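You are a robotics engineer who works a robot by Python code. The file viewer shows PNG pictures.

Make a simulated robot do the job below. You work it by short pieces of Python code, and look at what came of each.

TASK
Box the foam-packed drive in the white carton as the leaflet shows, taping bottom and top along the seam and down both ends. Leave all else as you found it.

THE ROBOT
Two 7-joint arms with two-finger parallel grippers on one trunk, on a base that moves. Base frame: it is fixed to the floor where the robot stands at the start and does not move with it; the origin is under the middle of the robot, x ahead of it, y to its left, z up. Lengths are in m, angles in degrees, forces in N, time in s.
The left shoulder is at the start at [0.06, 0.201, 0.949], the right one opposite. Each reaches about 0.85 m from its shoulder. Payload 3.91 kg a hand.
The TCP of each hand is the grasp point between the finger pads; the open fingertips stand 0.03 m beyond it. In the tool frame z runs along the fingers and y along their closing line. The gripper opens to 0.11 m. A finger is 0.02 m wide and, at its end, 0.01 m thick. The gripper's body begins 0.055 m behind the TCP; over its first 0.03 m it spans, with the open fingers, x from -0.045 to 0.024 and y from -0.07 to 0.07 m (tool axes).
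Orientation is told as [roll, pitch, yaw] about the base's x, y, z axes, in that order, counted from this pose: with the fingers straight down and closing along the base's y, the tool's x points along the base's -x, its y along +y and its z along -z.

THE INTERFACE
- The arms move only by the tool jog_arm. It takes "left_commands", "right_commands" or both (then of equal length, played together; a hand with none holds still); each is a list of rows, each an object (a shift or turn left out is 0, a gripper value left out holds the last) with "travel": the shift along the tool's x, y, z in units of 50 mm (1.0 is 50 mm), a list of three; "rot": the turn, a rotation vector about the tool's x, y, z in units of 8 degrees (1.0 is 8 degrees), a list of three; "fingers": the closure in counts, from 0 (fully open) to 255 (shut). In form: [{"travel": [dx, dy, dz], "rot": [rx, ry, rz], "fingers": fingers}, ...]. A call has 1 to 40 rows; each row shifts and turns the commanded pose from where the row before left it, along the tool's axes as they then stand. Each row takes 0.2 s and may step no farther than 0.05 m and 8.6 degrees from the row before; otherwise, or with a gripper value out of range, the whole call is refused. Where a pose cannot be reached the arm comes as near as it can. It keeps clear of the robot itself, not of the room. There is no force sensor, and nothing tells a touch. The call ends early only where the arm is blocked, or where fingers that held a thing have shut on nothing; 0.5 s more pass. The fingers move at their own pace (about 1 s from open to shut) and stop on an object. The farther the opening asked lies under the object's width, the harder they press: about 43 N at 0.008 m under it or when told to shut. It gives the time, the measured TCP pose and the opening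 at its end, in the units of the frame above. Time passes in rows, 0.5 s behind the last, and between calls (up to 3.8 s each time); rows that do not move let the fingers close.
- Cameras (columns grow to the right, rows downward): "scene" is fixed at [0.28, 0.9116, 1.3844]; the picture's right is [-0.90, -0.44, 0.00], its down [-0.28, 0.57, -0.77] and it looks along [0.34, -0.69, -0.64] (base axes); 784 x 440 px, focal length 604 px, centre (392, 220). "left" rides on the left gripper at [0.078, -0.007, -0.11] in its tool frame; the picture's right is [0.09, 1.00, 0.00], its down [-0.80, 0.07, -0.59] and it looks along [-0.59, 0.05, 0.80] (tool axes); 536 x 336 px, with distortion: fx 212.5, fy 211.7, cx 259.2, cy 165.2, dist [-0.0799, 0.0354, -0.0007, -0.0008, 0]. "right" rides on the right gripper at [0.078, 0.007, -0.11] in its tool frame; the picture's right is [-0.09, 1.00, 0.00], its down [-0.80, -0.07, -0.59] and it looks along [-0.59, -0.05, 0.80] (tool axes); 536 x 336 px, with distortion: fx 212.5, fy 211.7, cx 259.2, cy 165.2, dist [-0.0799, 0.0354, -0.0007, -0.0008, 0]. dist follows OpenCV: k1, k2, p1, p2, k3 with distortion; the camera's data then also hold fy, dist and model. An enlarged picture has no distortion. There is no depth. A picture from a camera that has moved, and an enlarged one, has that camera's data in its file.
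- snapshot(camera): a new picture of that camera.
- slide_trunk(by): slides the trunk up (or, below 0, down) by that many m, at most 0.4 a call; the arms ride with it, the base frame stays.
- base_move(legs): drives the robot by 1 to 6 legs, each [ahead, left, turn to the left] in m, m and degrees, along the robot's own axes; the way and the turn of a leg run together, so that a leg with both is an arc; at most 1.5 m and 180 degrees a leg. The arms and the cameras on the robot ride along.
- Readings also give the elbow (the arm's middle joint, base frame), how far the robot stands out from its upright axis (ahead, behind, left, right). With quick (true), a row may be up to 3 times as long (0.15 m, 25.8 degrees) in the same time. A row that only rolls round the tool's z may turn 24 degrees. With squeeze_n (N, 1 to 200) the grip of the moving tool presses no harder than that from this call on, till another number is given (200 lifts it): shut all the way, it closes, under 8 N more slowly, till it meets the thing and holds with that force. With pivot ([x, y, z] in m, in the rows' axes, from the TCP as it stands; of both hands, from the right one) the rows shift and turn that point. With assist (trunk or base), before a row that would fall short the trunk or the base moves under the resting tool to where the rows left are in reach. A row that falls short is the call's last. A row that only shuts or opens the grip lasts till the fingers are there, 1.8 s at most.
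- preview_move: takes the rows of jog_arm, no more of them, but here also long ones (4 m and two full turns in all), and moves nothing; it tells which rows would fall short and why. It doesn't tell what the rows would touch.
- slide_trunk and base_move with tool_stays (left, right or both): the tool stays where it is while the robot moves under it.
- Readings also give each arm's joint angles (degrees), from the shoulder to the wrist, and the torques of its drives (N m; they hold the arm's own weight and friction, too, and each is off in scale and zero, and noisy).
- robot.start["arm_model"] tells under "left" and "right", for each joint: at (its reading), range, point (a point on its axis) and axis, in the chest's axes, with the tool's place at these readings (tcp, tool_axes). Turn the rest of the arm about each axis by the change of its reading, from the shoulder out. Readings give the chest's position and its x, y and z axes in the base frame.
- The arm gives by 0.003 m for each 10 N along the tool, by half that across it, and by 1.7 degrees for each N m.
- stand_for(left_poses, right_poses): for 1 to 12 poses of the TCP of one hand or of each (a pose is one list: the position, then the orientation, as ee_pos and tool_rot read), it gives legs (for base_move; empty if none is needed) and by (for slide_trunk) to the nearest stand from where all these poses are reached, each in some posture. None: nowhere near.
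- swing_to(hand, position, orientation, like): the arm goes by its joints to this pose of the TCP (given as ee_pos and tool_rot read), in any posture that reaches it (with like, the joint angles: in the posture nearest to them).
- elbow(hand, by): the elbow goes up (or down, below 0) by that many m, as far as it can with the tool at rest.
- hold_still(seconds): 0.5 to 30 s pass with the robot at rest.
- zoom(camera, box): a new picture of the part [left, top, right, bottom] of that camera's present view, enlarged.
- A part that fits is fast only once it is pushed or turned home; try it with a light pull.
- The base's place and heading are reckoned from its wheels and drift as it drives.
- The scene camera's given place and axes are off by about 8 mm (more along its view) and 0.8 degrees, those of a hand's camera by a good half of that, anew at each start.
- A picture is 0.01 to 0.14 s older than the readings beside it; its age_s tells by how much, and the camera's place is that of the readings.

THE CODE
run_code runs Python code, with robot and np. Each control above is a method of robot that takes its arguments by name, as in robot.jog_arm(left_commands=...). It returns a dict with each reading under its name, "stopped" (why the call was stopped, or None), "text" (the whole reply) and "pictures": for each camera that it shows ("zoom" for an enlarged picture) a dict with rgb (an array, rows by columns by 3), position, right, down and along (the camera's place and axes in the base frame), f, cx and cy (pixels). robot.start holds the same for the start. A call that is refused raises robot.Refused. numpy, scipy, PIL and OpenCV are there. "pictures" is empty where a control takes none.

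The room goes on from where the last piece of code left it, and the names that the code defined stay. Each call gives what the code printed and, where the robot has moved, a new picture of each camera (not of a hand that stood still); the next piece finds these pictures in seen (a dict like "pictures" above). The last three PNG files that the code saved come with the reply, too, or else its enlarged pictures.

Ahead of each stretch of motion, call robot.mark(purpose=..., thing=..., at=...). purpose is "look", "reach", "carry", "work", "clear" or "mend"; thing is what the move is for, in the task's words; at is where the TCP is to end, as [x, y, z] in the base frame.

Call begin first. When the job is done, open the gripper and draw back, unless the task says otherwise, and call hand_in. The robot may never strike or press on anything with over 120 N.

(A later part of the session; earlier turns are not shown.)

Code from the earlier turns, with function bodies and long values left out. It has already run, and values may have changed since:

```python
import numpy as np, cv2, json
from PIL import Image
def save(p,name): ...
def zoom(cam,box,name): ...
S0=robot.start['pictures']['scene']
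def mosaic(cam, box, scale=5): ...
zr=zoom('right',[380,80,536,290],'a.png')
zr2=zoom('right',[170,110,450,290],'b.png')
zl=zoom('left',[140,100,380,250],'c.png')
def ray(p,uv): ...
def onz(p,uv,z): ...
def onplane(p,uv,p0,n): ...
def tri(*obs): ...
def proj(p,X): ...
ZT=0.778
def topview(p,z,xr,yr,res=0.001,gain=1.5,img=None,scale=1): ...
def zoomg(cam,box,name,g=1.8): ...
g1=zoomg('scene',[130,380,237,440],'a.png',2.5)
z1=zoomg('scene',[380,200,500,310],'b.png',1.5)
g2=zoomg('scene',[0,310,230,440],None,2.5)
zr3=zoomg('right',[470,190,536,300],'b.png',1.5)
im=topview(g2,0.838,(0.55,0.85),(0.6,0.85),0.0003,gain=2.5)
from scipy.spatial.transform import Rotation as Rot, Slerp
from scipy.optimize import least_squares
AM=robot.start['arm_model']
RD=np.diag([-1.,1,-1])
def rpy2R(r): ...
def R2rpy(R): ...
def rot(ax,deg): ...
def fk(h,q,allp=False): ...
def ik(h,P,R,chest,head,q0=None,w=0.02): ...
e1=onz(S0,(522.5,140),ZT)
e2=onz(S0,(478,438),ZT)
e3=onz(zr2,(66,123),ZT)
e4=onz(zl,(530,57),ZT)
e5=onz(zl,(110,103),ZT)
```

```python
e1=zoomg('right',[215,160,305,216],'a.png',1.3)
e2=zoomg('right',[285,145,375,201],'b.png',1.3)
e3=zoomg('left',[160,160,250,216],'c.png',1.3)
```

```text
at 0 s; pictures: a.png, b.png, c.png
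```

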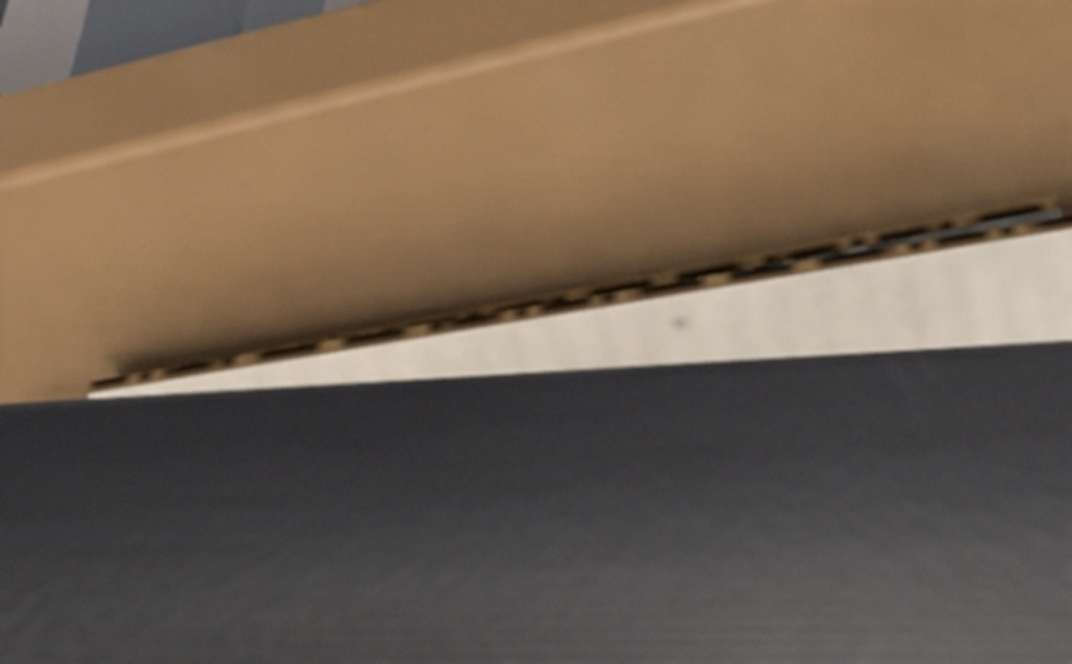

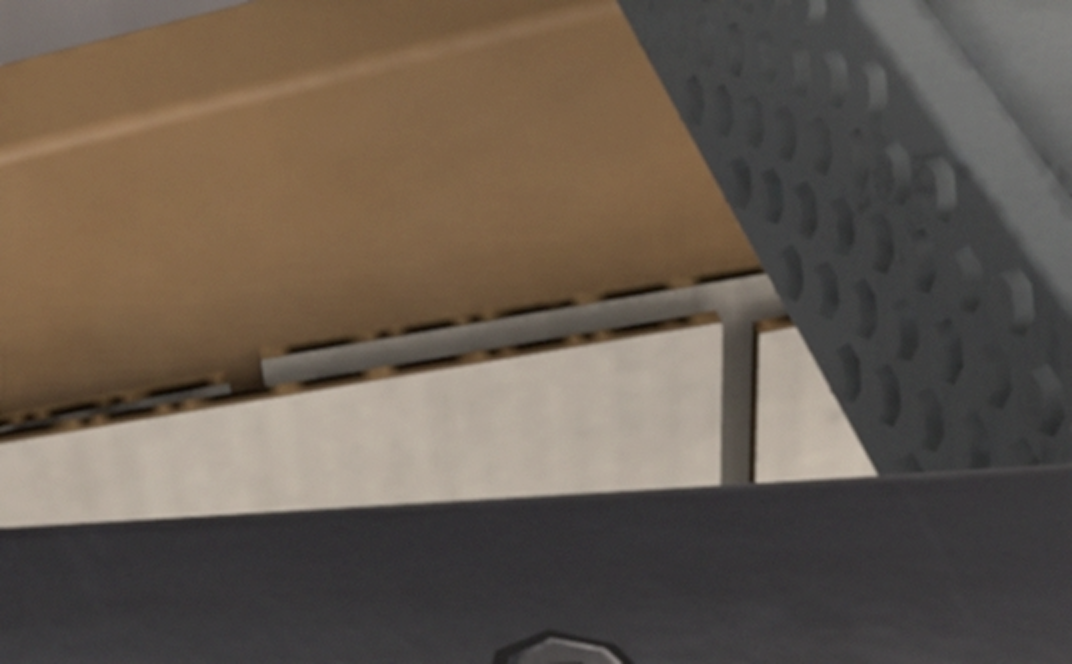

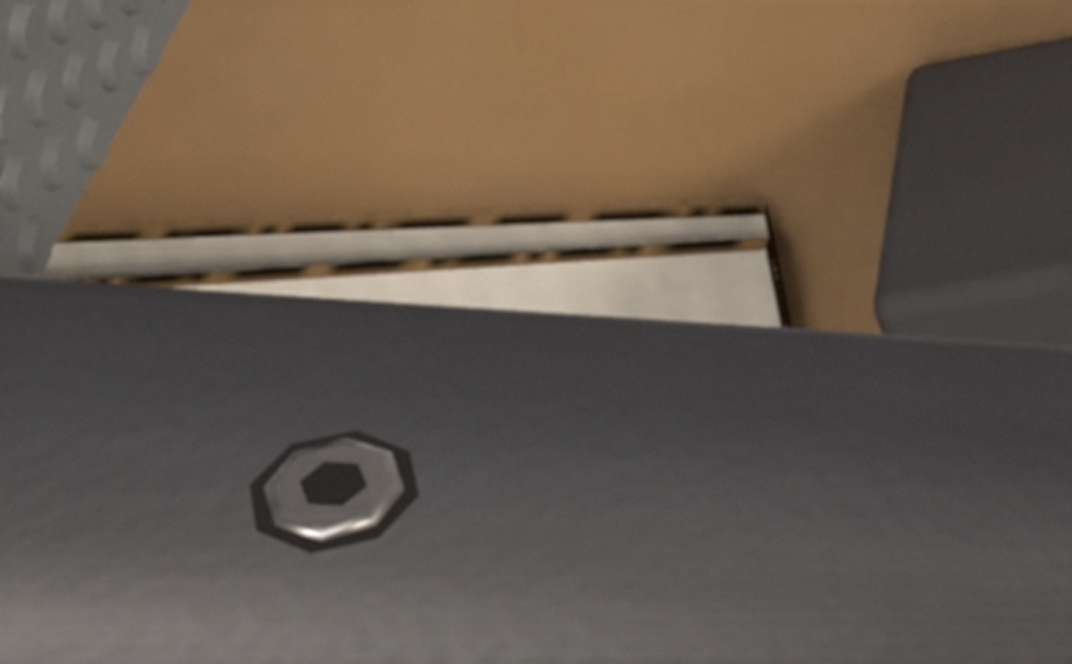

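```python
PSI=12.1;RT=rot([0,0,1],PSI)
def W(p): return RT@np.array(p,float)       # table frame -> base frame
def T(p): return RT.T@np.array(p,float)
def axes(z,x):
    z=np.array(z,float);z/=np.linalg.norm(z);x=np.array(x,float);x=x-z*(x@z);x/=np.linalg.norm(x)
    return np.stack([x,np.cross(z,x),z],1)
def camT(p):
    q=dict(p)
    for k in('position','right','down','along'): q[k]=RT.T@np.array(p[k],float)
    return q
# bottom long flap's top edge on z=ZT+.003
for n,p,uv in [('BL right',e2,(263,359)),('BL mid',e2,(760,275)),('BL left',e3,(766,213)),('BL',e3,(60,243)),('BS left',e2,(228,386)),('BLs',z1,(522,80)),('BLs',z1,(421,375))]:
    print(n,T(onz(p,uv,ZT+.003)))
a=onz(e2,(263,359),ZT+.003);b=onz(e2,(760,275),ZT+.003);n=np.cross(b-a,[0,0,1])
for nm,uv in [('TL under',(270,387)),('TL top',(270,396)),('TL under',(718,312)),('TL top',(720,323)),('BL bottom',(275,349))]: print(nm,T(onplane(e2,uv,a,n)))
print(tri((e2,(721,323)),(z1,(523,72))),tri((e2,(758,332)),(z1,(508,81))))
c45=np.sqrt(.5)
for ub,dz in [(0.05,0),(0.1,0),(0.05,0.12),(0.1,0.12)]:
    ch=np.array([ub,0.04,0.9486+dz]);print(ub,dz)
    for h,P,R in [('left',(0.53,0.17,0.81),axes((.87,0,-.5),(0,1,0))),('right',(0.49,0.0,0.81),axes((c45,0,-c45),(0,1,0))),('left',(0.62,0.18,1.05),RD),('right',(0.62,-0.08,1.05),RD),('right',(0.72,0.0,1.08),RD),('left',(0.62,0.2,0.92),axes((0,-1,0),(0,0,1)))]:
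        print('  ',h,*ik(h,P,R,ch,0))
```

```text
BL right [0.5162 0.0261 0.781 ]
BL mid [0.5226 0.1083 0.781 ]
BL left [0.5347 0.2746 0.781 ]
BL [0.5273 0.1629 0.781 ]
BS left [0.5204 0.0193 0.781 ]
BLs [0.519  0.0969 0.781 ]
BLs [0.5299 0.2618 0.781 ]
TL under [0.5162 0.0259 0.7884]
TL top [0.5161 0.0255 0.7907]
TL under [0.5219 0.0992 0.7884]
TL top [0.5219 0.0986 0.7912]
BL bottom [0.5164 0.0285 0.7789]
(array([0.4879, 0.2067, 0.7895]), [0.0024, 0.0024]) (array([0.4914, 0.2135, 0.7886]), [0.0023, 0.0023])
0.05 0
   left [-40.  47. -30. 134.  17. -50. -90.] 0.0 [0.2994 0.1704 1.2196]
   right [-70.  51. -43. 128.  39. -18.  89.] 0.0 [ 0.2011 -0.0023  1.2318]
   left [-18.  42.  -1.  46. -19.  98.  15.] 0.0 [0.3224 0.2624 1.2105]
   right [-27.  44. -18.  45.  -7.  98.  12.] 0.0 [ 0.3179 -0.1466  1.214 ]
   right [-24.  67. -13.   2.  -8. 111.  15.] 0.0442 [ 0.3928 -0.0879  1.1166]
   left [29. 56. 21. 69. 50. 85. 59.] 0.0 [0.354  0.4327 1.0809]
0.1 0
   left [-41.  46. -27. 143.  20. -58. -90.] 0.0 [0.3427 0.1696 1.224 ]
   right [-78.  50. -43. 136.  42. -20.  91.] 0.0 [0.215  0.002  1.2386]
   left [-18.  32.   3.  62. -20.  93.  20.] 0.0 [0.3279 0.2884 1.2381]
   right [-33.  34. -21.  61.  -8.  92.  15.] 0.0 [ 0.3189 -0.1614  1.2465]
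   right [-27.  65. -21.   5.  -0. 115.  16.] 0.0161 [ 0.4324 -0.0834  1.1312]
   left [31. 49. 18. 82. 52. 84. 51.] 0.0 [0.3777 0.4391 1.1136]
0.05 0.12
   left [-27.  72. -23. 126.  15. -68. -84.] 0.0 [0.3938 0.1375 1.2196]
   right [-51.  70. -25. 124.  32. -39.  98.] 0.0 [0.3086 0.0286 1.2635]
   left [-13.  42.   0.  65. -20.  78.  19.] 0.0 [0.331  0.2769 1.3216]
   right [-25.  45. -18.  64.  -7.  76.  14.] 0.0 [ 0.3251 -0.1509  1.3284]
   right [-21.  76. -14.   2.  -6. 106.  15.] 0.0118 [ 0.4162 -0.0815  1.1844]
   left [32. 71. 20. 62. 45. 84. 51.] 0.0 [0.3804 0.4364 1.1174]
0.1 0.12
   left [-31.  76. -23. 133.  18. -77. -79.] 0.0 [0.4404 0.1119 1.2057]
   right [-57.  72. -24. 131.  34. -44. 105.] 0.0 [0.332  0.0544 1.262 ]
   left [-13.  34.   2.  79. -22.  73.  23.] 0.0 [0.3448 0.2951 1.3463]
   right [-29.  37. -20.  78.  -8.  71.  16.] 0.0 [ 0.3363 -0.1611  1.3565]
   right [-26.  61. -15.  33.  -6.  93.  18.] 0.0 [ 0.4238 -0.0968  1.2683]
   left [34. 64. 17. 76. 47. 82. 42.] 0.0 [0.412  0.4506 1.1481]
at 0 s; pictures: none, as the robot has not moved
```

```python
LAST=robot.start;CMD={}
def meas(h,r=None):
    r=r or LAST
    return T(r[h+'_ee_pos']),RT.T@rpy2R(r[h+'_tool_rot'])
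def sync(hs=('left','right')):
    for h in hs: CMD[h]=meas(h)
def ang(A,B): return np.degrees(np.linalg.norm(Rot.from_matrix(A.T@B).as_rotvec()))
def cnt(w): return int(round(np.clip(255*(1-w/0.11),0,255)))
def rep(r,hs=('left','right')):
    global LAST;LAST=r
    print('t',r['t'],'stopped:',r['stopped'],'chest',T(r['chest position']))
    for h in hs:
        P,R=meas(h)
        e=(P-CMD[h][0])*1000 if h in CMD else np.zeros(3)
        er=np.degrees(Rot.from_matrix(R@CMD[h][1].T).as_rotvec()) if h in CMD else np.zeros(3)
        print(' ',h,P,'err mm',e.round(1),'deg',er.round(1),'w',r[h+'_gripper_width'],'\n     q',r[h+'_joint angles'],'tq',r[h+'_joint torques'],'elb',T(r[h+'_elbow']).round(2))
def dense(ways,v=0.03,w=7.0,smooth=0):
    # ways: {hand:[(P,R,width or None[,min rows]),...]} -> per-row poses
    out={h:[] for h in ways};cur={h:CMD[h] for h in ways}
    for i in range(len(next(iter(ways.values())))):
        n=1
        for h in ways:
            wp=ways[h][i]
            n=max(n,int(np.ceil(np.linalg.norm(np.array(wp[0])-cur[h][0])/v-1e-6)),int(np.ceil(ang(cur[h][1],wp[1])/w-1e-6)),wp[3] if len(wp)>3 else 1)
        for h in ways:
            wp=ways[h][i];P=np.array(wp[0],float);rv=Rot.from_matrix(cur[h][1].T@wp[1]).as_rotvec()
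            for k in range(1,n+1):
                out[h].append([cur[h][0]+(P-cur[h][0])*k/n,cur[h][1]@Rot.from_rotvec(rv*k/n).as_matrix(),wp[2] if len(wp)>2 and k==1 else None])
            cur[h]=(P,wp[1])
    for _ in range(smooth):
        for h in out:
            L=[[CMD[h][0],CMD[h][1],None]]+out[h]+[[out[h][-1][0],out[h][-1][1],None]];N=[]
            for a,b in zip(L[:-1],L[1:]):
                N.append([(a[0]+b[0])/2,a[1]@Rot.from_rotvec(Rot.from_matrix(a[1].T@b[1]).as_rotvec()/2).as_matrix(),b[2]])
            out[h]=N
    return out
def torows(h,L,start=None):
    P,R=start or CMD[h];rows=[]
    for p,r,g in L:
        row={'travel':[float(x) for x in R.T@(p-P)/0.05],'rot':[float(x) for x in np.degrees(Rot.from_matrix(R.T@r).as_rotvec())/8]}
        if g is not None: row['fingers']=cnt(g)
        rows.append(row);P,R=p,r
    return rows
def play(D,**kw):
    n=len(next(iter(D.values())))
    for i in range(0,n,40):
        a={h+'_commands':torows(h,D[h][i:i+40]) for h in D}
        r=robot.jog_arm(**a,**kw)
        for h in D: CMD[h]=tuple(D[h][min(i+40,n)-1][:2])
        rep(r,list(D))
        if r['stopped'] or any(np.linalg.norm(meas(h)[0]-CMD[h][0])>0.02 for h in D):
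            print(r['text']);sync(list(D));return False
    return True
def go(left=None,right=None,v=0.03,w=7.0,smooth=0,**kw):
    ways={h:x for h,x in(('left',left),('right',right)) if x is not None}
    return play(dense(ways,v,w,smooth),**kw)
def prev(left=None,right=None):
    a={h+'_commands':torows(h,[(np.array(x[0],float),x[1],None) for x in L]) for h,L in(('left',left),('right',right)) if L is not None}
    print(robot.preview_move(**a)['text'])
def snap(c): return camT(robot.snapshot(camera=c)['pictures'][c])
def Z(cam,box,name=None,g=1.5): return camT(zoomg(cam,[int(b) for b in box],name,g))
def mark(p,thing,at): robot.mark(purpose=p,thing=thing,at=[float(x) for x in W(at)])
mark('reach','white carton',(0.394,0.096,0.998))
r=robot.base_move(legs=[[0.086,0.05,11.9]]);LAST=r;sync();rep(r);print(r['text'])
```

```text
t 1.5 stopped: None chest [0.0918 0.0408 0.9482]
  left [0.3801 0.4697 0.9652] err mm [0. 0. 0.] deg [0. 0. 0.] w 0.1098 
     q [28.4, -6.7, -2.0, 105.8, -18.3, 71.4, -26.0] tq [-1.24, -5.97, 1.38, -5.75, -0.02, 0.13, 0.12] elb [0.11 0.34 1.27]
  right [0.3934 0.0968 0.9974] err mm [0. 0. 0.] deg [0. 0. 0.] w 0.1099 
     q [-64.8, 25.0, -15.0, 95.9, -6.6, 75.6, 52.9] tq [-2.49, -7.99, 1.35, -6.56, 0.06, 0.05, 0.03] elb [ 0.21 -0.14  1.28]
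t: 1.5
left_ee_pos: [0.2732, 0.5389, 0.9652]
left_tool_rot: [-0.2, 0.2, 12.3]
left_gripper_width: 0.1098
left_joint angles: [28.4, -6.7, -2.0, 105.8, -18.3, 71.4, -26.0]
left_joint torques: [-1.24, -5.97, 1.38, -5.75, -0.02, 0.13, 0.12]
left_elbow: [0.0413, 0.3556, 1.2695]
right_ee_pos: [0.3644, 0.1771, 0.9974]
right_tool_rot: [0.0, 0.2, 12.4]
right_gripper_width: 0.1099
right_joint angles: [-64.8, 25.0, -15.0, 95.9, -6.6, 75.6, 52.9]
right_joint torques: [-2.49, -7.99, 1.35, -6.56, 0.06, 0.05, 0.03]
right_elbow: [0.2366, -0.0968, 1.2798]
trunk travel left (down, up): [-0.393, 0.197]
robot x, y, heading: [0.0785, 0.056, 12.6]
stands out: [0.357, 0.287, 0.499, 0.293]
chest position: [0.0812, 0.0591, 0.9482]
chest axes: [[0.9768, 0.214, -0.0011], [-0.214, 0.9768, -0.0012], [0.0009, 0.0014, 1.0]]
at 2 s; pictures: scene, right, left
```

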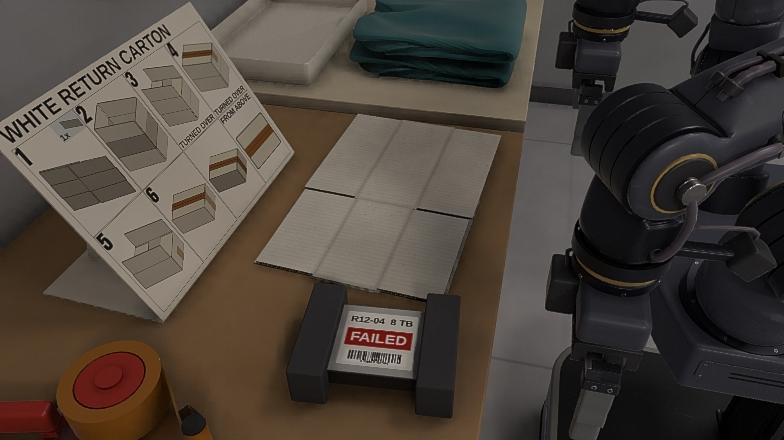

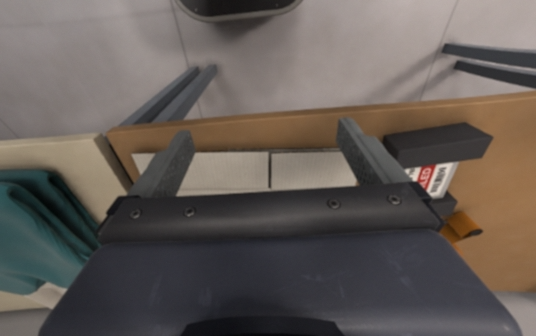

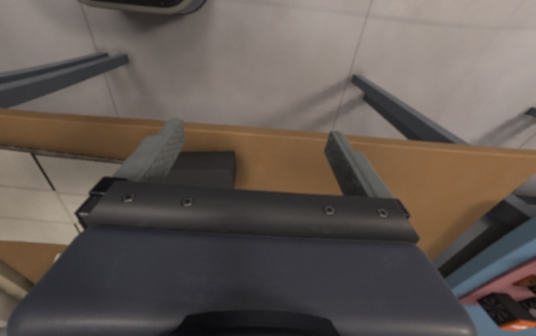

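```python
R1=camT(seen['right']);L1=camT(seen['left']);SC=camT(S0)
R1z=Z('right',[180,115,350,220]);
EZ=np.array([0,0,1.]);EU=rot(EZ,-4.2)@[1,0,0];EV=rot(EZ,-4.2)@[0,1,0]
def Rh(al,fan=0):
    a=np.radians(al);R=axes(np.cos(a)*EU-np.sin(a)*EZ,EV);return R@rot([0,1,0],fan)
def at(pt,R,off): return np.array(pt,float)-R@np.array(off,float)
def edge(v): return np.array([0.5162+0.0745*(v-0.026),v,ZT])
Rr=Rh(48);Pr=at(edge(0.005)-0.025*EU+0.035*EZ,Rr,(0,-.02,.03))
Rm=CMD['right'][1]@Rot.from_rotvec(Rot.from_matrix(CMD['right'][1].T@Rr).as_rotvec()/2).as_matrix()
Pm=(Pr+CMD['right'][0])/2
Rl=axes((np.sin(np.radians(35)),0,-np.cos(np.radians(35))),(-1,0.15,0))
prev(left=[((0.5,0.42,0.99),Rl),(at(edge(0.2)-0.04*EU+0.05*EZ,Rh(35),(0,-.02,.03)),Rh(35))],right=[(Pm,Rm),(Pr,Rr)])
mark('reach','white carton',Pr)
go(left=[((0.5,0.42,0.99),Rl,0.04)],right=[(Pm,Rm,0.04)],smooth=1)
```

```text
right hand would fall short: row 2 (row 2: the arm would meet the robot's body; short by 0.016 m and 8.0 degrees; another posture of the arm reaches the last pose; with assist the robot looks for a place from which the rows are in reach)
t 4.3 stopped: None chest [0.0914 0.0403 0.9482]
  left [0.4985 0.4205 0.99  ] err mm [-1.5  0.5  0. ] deg [ 0.1 -0.3 -0.1] w 0.0402 
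     q [20.3, -9.1, -1.6, 113.2, -4.7, 36.0, -36.3] tq [-1.6, -5.54, 1.77, -5.9, 0.08, -0.59, 0.15] elb [0.1  0.34 1.27]
  right [0.4382 0.0518 0.9227] err mm [-0.8 -0.2 -0.3] deg [-0.1  0.   0. ] w 0.0401 
     q [-73.8, 20.2, -31.5, 120.0, -21.2, 36.8, 102.6] tq [-2.16, -5.44, 1.07, -6.02, -0.1, -0.34, -0.01] elb [ 0.19 -0.16  1.29]
at 4 s; pictures: scene, right, left, 053_zoom.png
```

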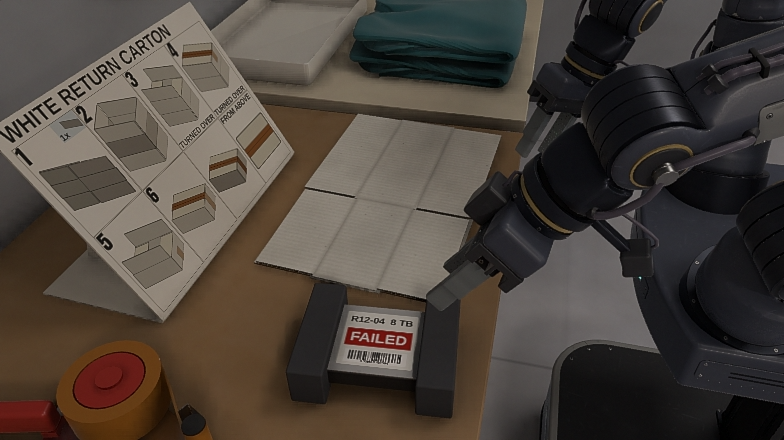

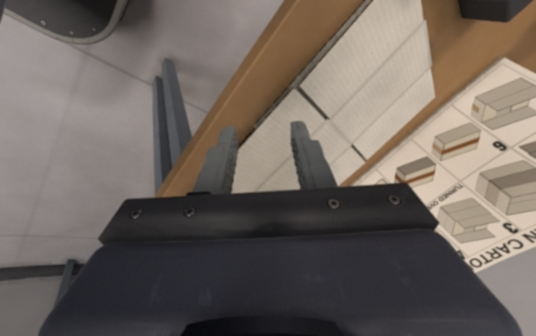

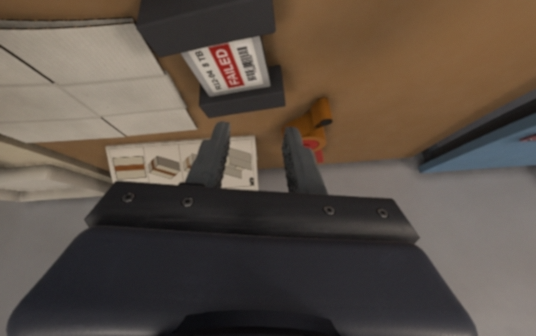

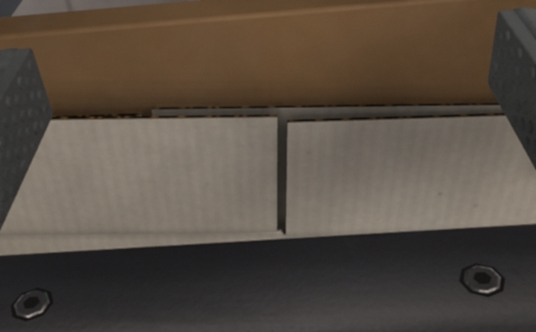

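```python
L2=camT(seen['left']);R2=camT(seen['right']);pose2={h:meas(h) for h in CMD}
L2g=Z('left',[270,90,380,170],'a.png',1.8)
L2d=Z('left',[130,0,330,140],'b.png',1.4)
S2=Z('scene',[400,240,540,320],'c.png',1.6)
for al,fan in[(48,0),(48,-15),(48,15),(55,0),(48,25),(48,-25)]:
    R=Rh(al,fan);P=at(edge(0.005)-0.02*EU+0.03*EZ,R,(0,-.02,.03));print(al,fan,R[:,2]);prev(right=[(P,R)])
```

```text
48 0 [ 0.6673 -0.049  -0.7431]
right hand would fall short: row 1 (row 1: the arm would meet the robot's body; short by 0.016 m and 8.0 degrees; another posture of the arm reaches the last pose; with assist the robot looks for a place from which the rows are in reach)
48 -15 [ 0.6256 -0.3055 -0.7178]
right hand would fall short: row 1 (row 1: the arm would meet the robot's body; short by 0.014 m and 8.0 degrees; another posture of the arm reaches the last pose; with assist the robot looks for a place from which the rows are in reach)
48 15 [ 0.6636  0.2108 -0.7178]
every row is in reach
55 0 [ 0.572  -0.042  -0.8192]
every row is in reach
48 25 [ 0.6358  0.3771 -0.6735]
every row is in reach
48 -25 [ 0.5739 -0.4659 -0.6735]
right hand would fall short: row 1 (row 1: the arm would meet the robot's body; short by 0.014 m and 9.0 degrees; another posture of the arm reaches the last pose; with assist the robot looks for a place from which the rows are in reach)
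at 4 s; pictures: scene, a.png, b.png, c.png
```

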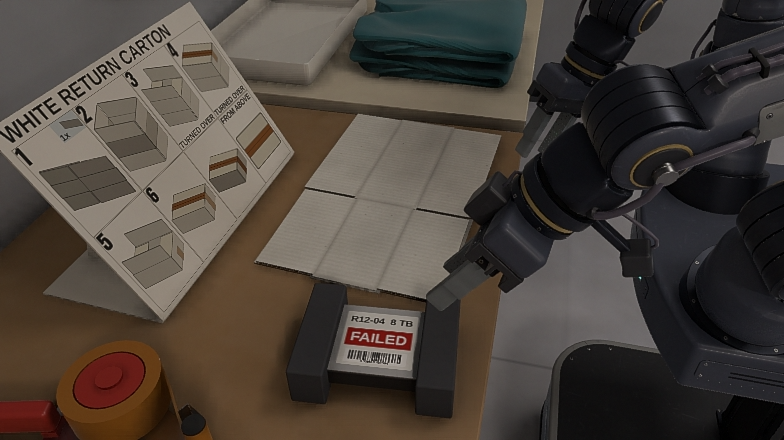

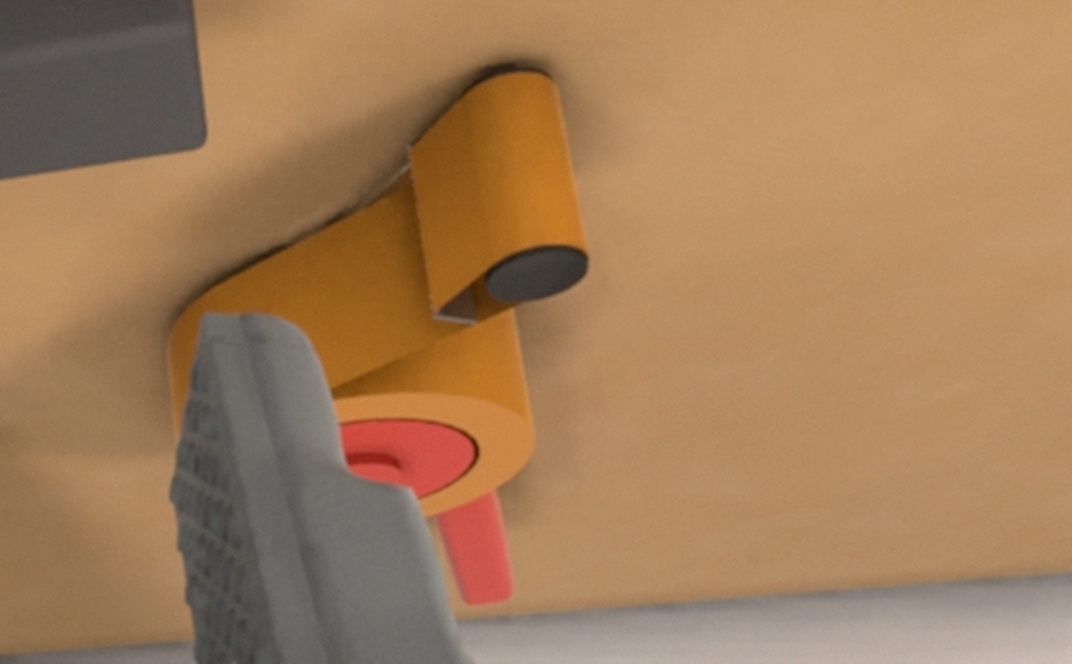

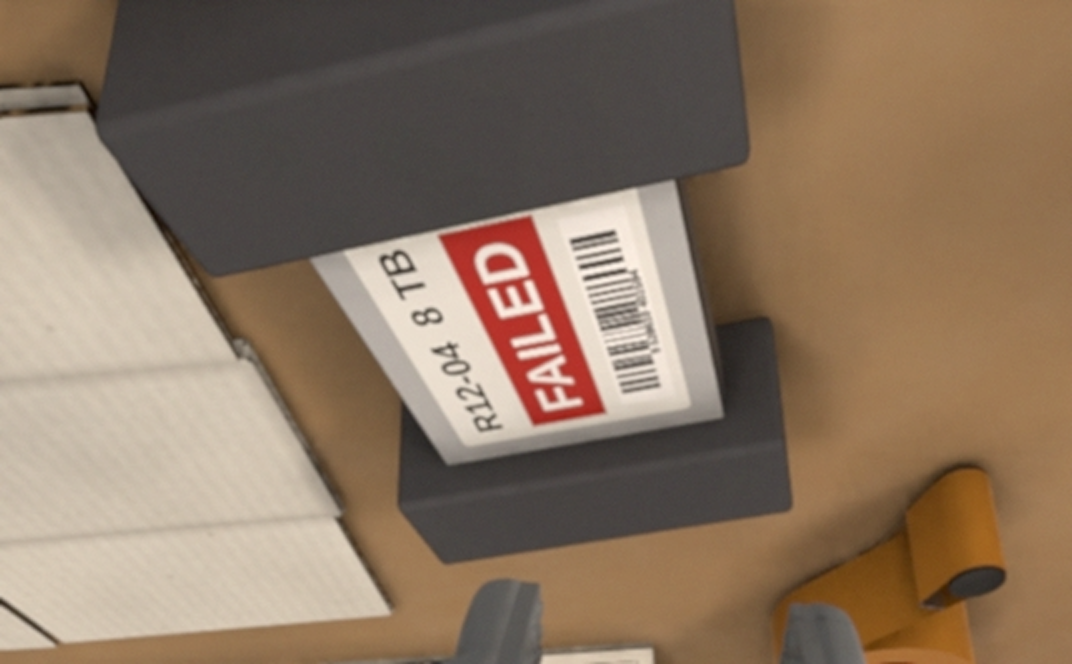

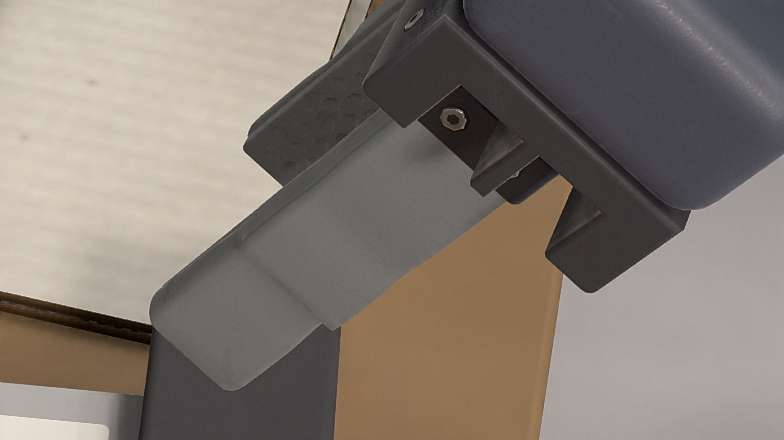

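```python
def show(p,pts,name,g=1.0,r=3):
    im=np.clip(np.asarray(p['rgb'])*g,0,255).astype(np.uint8).copy()
    for X in pts:
        uv=proj(p,X)
        if np.all(np.abs(uv)<5000): cv2.circle(im,(int(round(uv[0])),int(round(uv[1]))),r,(0,255,0),1)
    Image.fromarray(im).save(name)
def tips(h):
    P,R=meas(h);w=LAST[h+'_gripper_width']/2
    return [P+R@np.array([sx*.01,sy*(w+d),.03]) for sy in(-1,1) for sx in(-1,1) for d in (0,.01)]
Lf=Z('left',[190,105,330,193]);Rf=Z('right',[195,105,335,193])
show(Lf,tips('left'),'a.png');show(Rf,tips('right'),'b.png');show(S2,tips('left'),'c.png',1.6)
Rr=Rh(55)
for v in (0.005,-0.005):
  prev(right=[(at(edge(v)-0.02*EU+0.03*EZ,Rr,(0,-.02,.03)),Rr),(at(edge(v)+0.004*EU+0.005*EZ,Rr,(0,-.02,.03)),Rr),(at(edge(v)+0.01*EU+0.04*EZ,Rr,(0,-.02,.03)),Rr)],
     left=[(at(edge(0.2)-0.04*EU+0.05*EZ,Rh(35),(0,-.02,.03)),Rh(35))]*2+[(at(edge(0.2)+0.04*EU+0.02*EZ,Rh(25),(0,-.02,.03)),Rh(25))])
```

```text
every row is in reach
every row is in reach
at 4 s; pictures: scene, a.png, b.png, c.png
```

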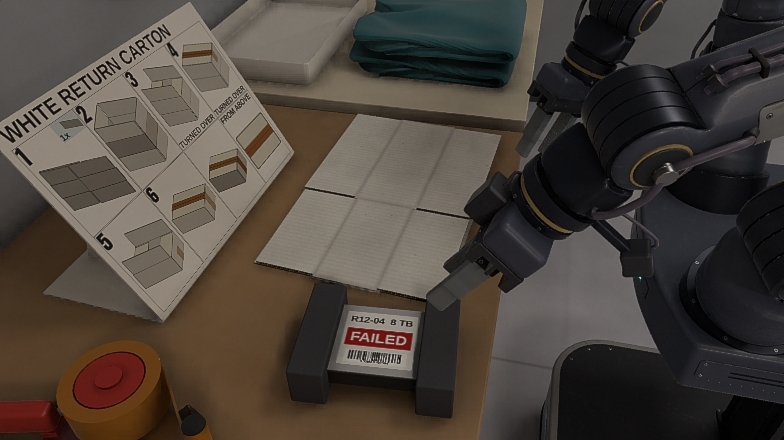

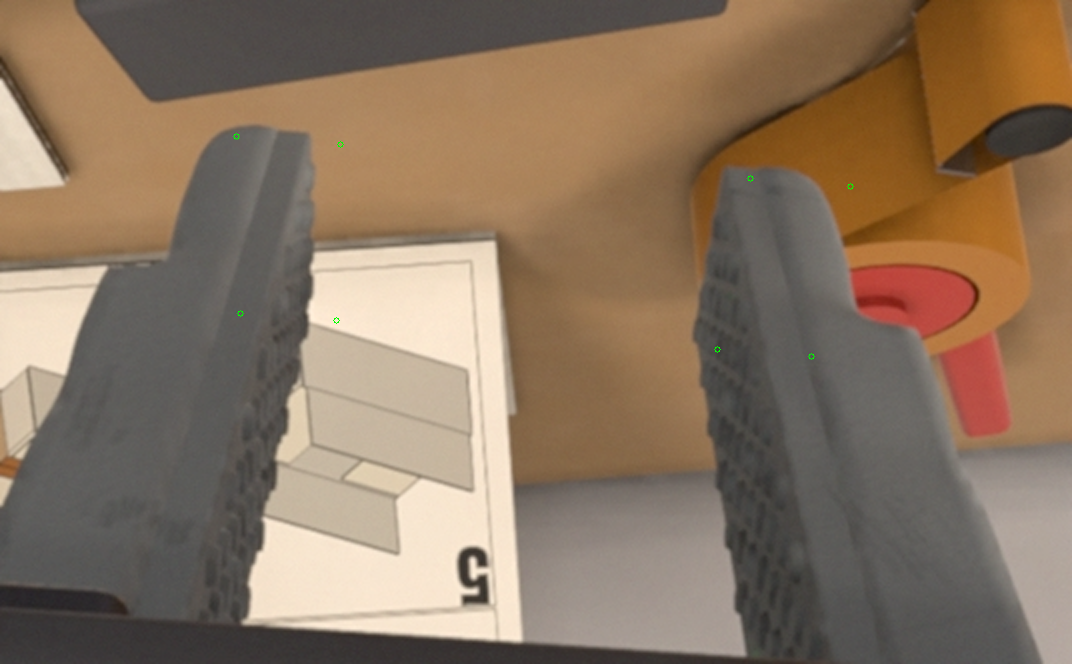

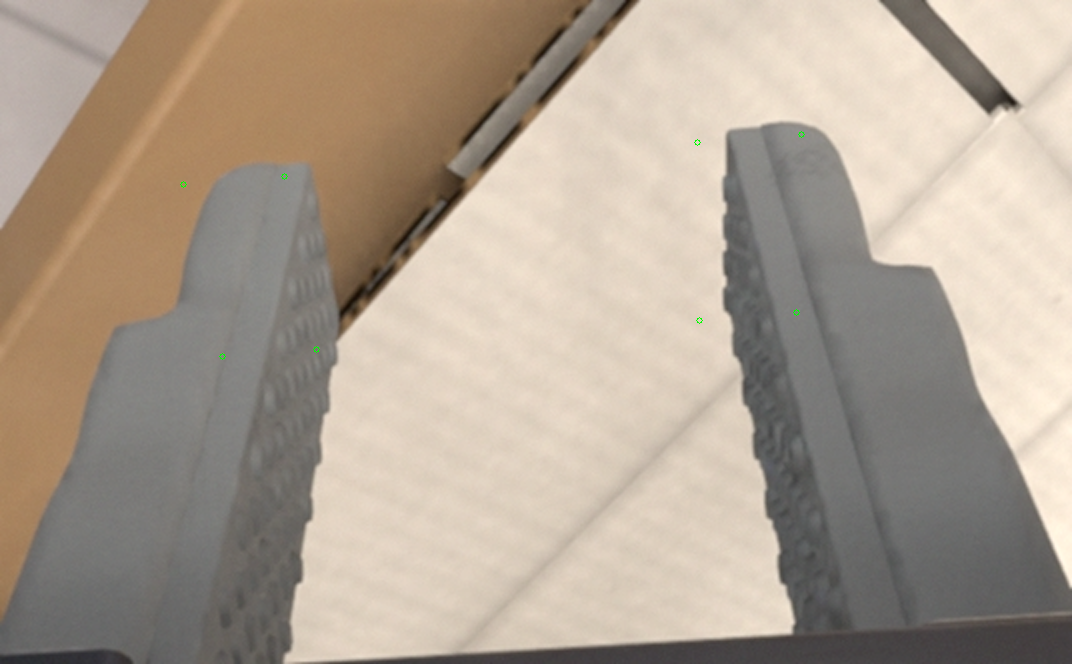

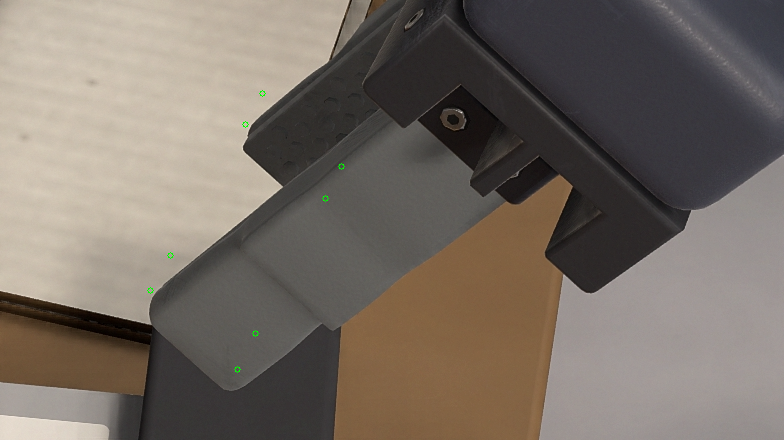

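```python
R2z=Z('right',[230,0,460,170]);L2c=Z('left',[0,0,220,150])
Image.fromarray(R2z['rgb']).save('a.png');Image.fromarray(L2c['rgb']).save('b.png')
Pr=at(edge(0.003)-0.018*EU+0.028*EZ,Rr,(0,-.02,.03))
Rl=Rh(35);Pl=at(edge(0.2)-0.035*EU+0.045*EZ,Rl,(0,-.02,.03))
mark('reach','white carton',Pr)
go(left=[(Pl,Rl)],right=[(Pr,Rr)],smooth=2)
```

```text
t 8.6 stopped: None chest [0.0911 0.0393 0.9485]
  left [0.4799 0.2023 0.855 ] err mm [-1.3 -1.2 -1.6] deg [ 0.1 -0.2 -0. ] w 0.0402 
     q [106.7, -44.5, 108.1, 150.8, -15.8, -42.6, -59.1] tq [-2.01, 5.63, -2.25, -2.32, 0.24, -0.72, 0.17] elb [0.22 0.11 1.26]
  right [0.4957 0.003  0.8417] err mm [ 0.  -1.4 -0.3] deg [-0.1  0.   0. ] w 0.0401 
     q [-83.4, 46.7, -55.0, 126.7, -16.6, 8.3, 147.9] tq [-2.61, -8.75, -1.85, -4.11, -0.1, -0.35, 0.0] elb [ 0.18 -0.01  1.25]
at 9 s; pictures: scene, right, left, a.png, b.png
```

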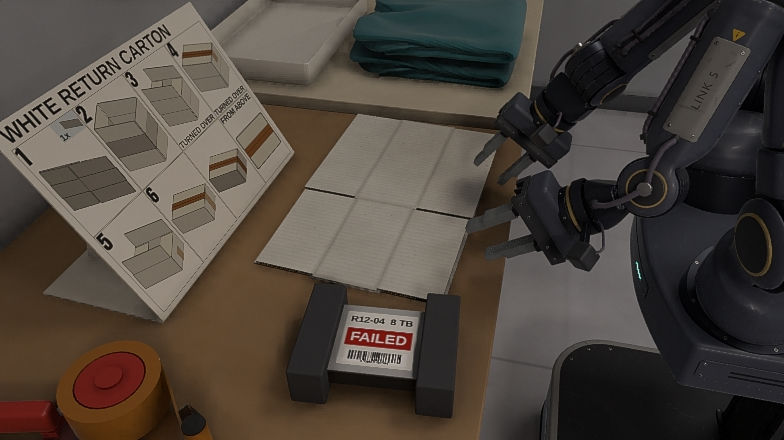

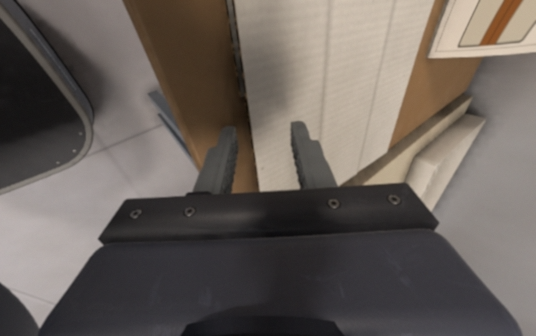

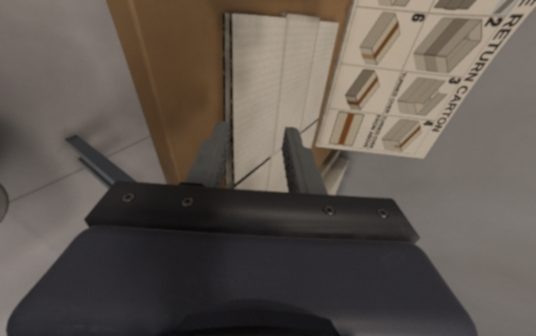

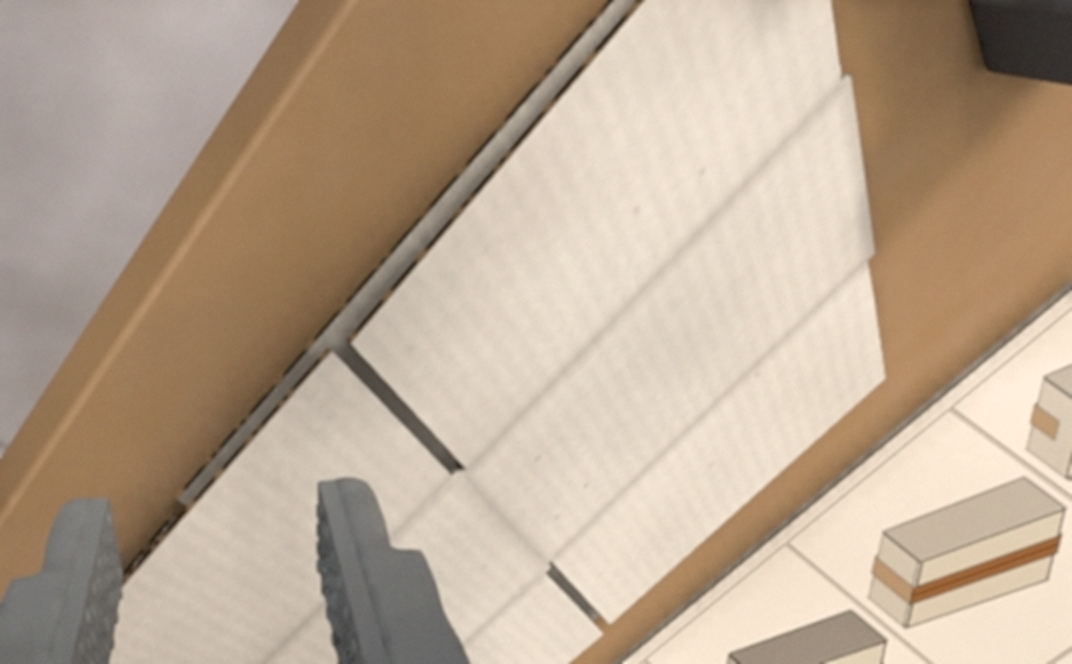

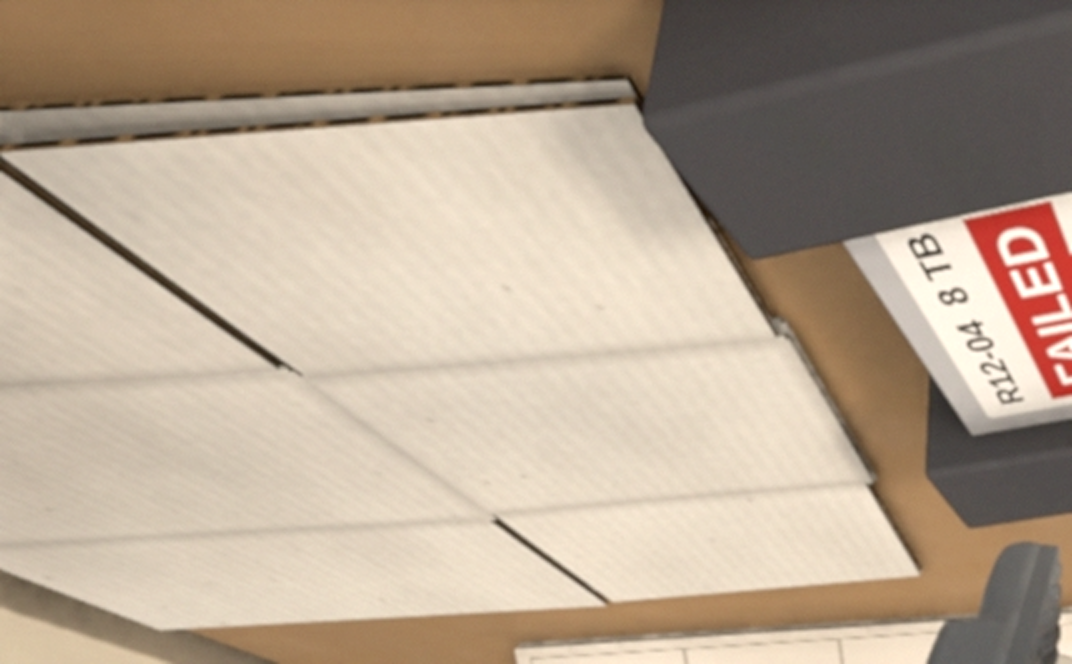

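```python
pose3={h:meas(h) for h in CMD}
R3=Z('right',[160,60,370,200],'a.png',1.4);L3=Z('left',[150,0,450,195],'b.png',1.4)
S3=Z('scene',[400,135,620,265],'c.png',1.6)
```

```text
at 9 s; pictures: a.png, b.png, c.png
```

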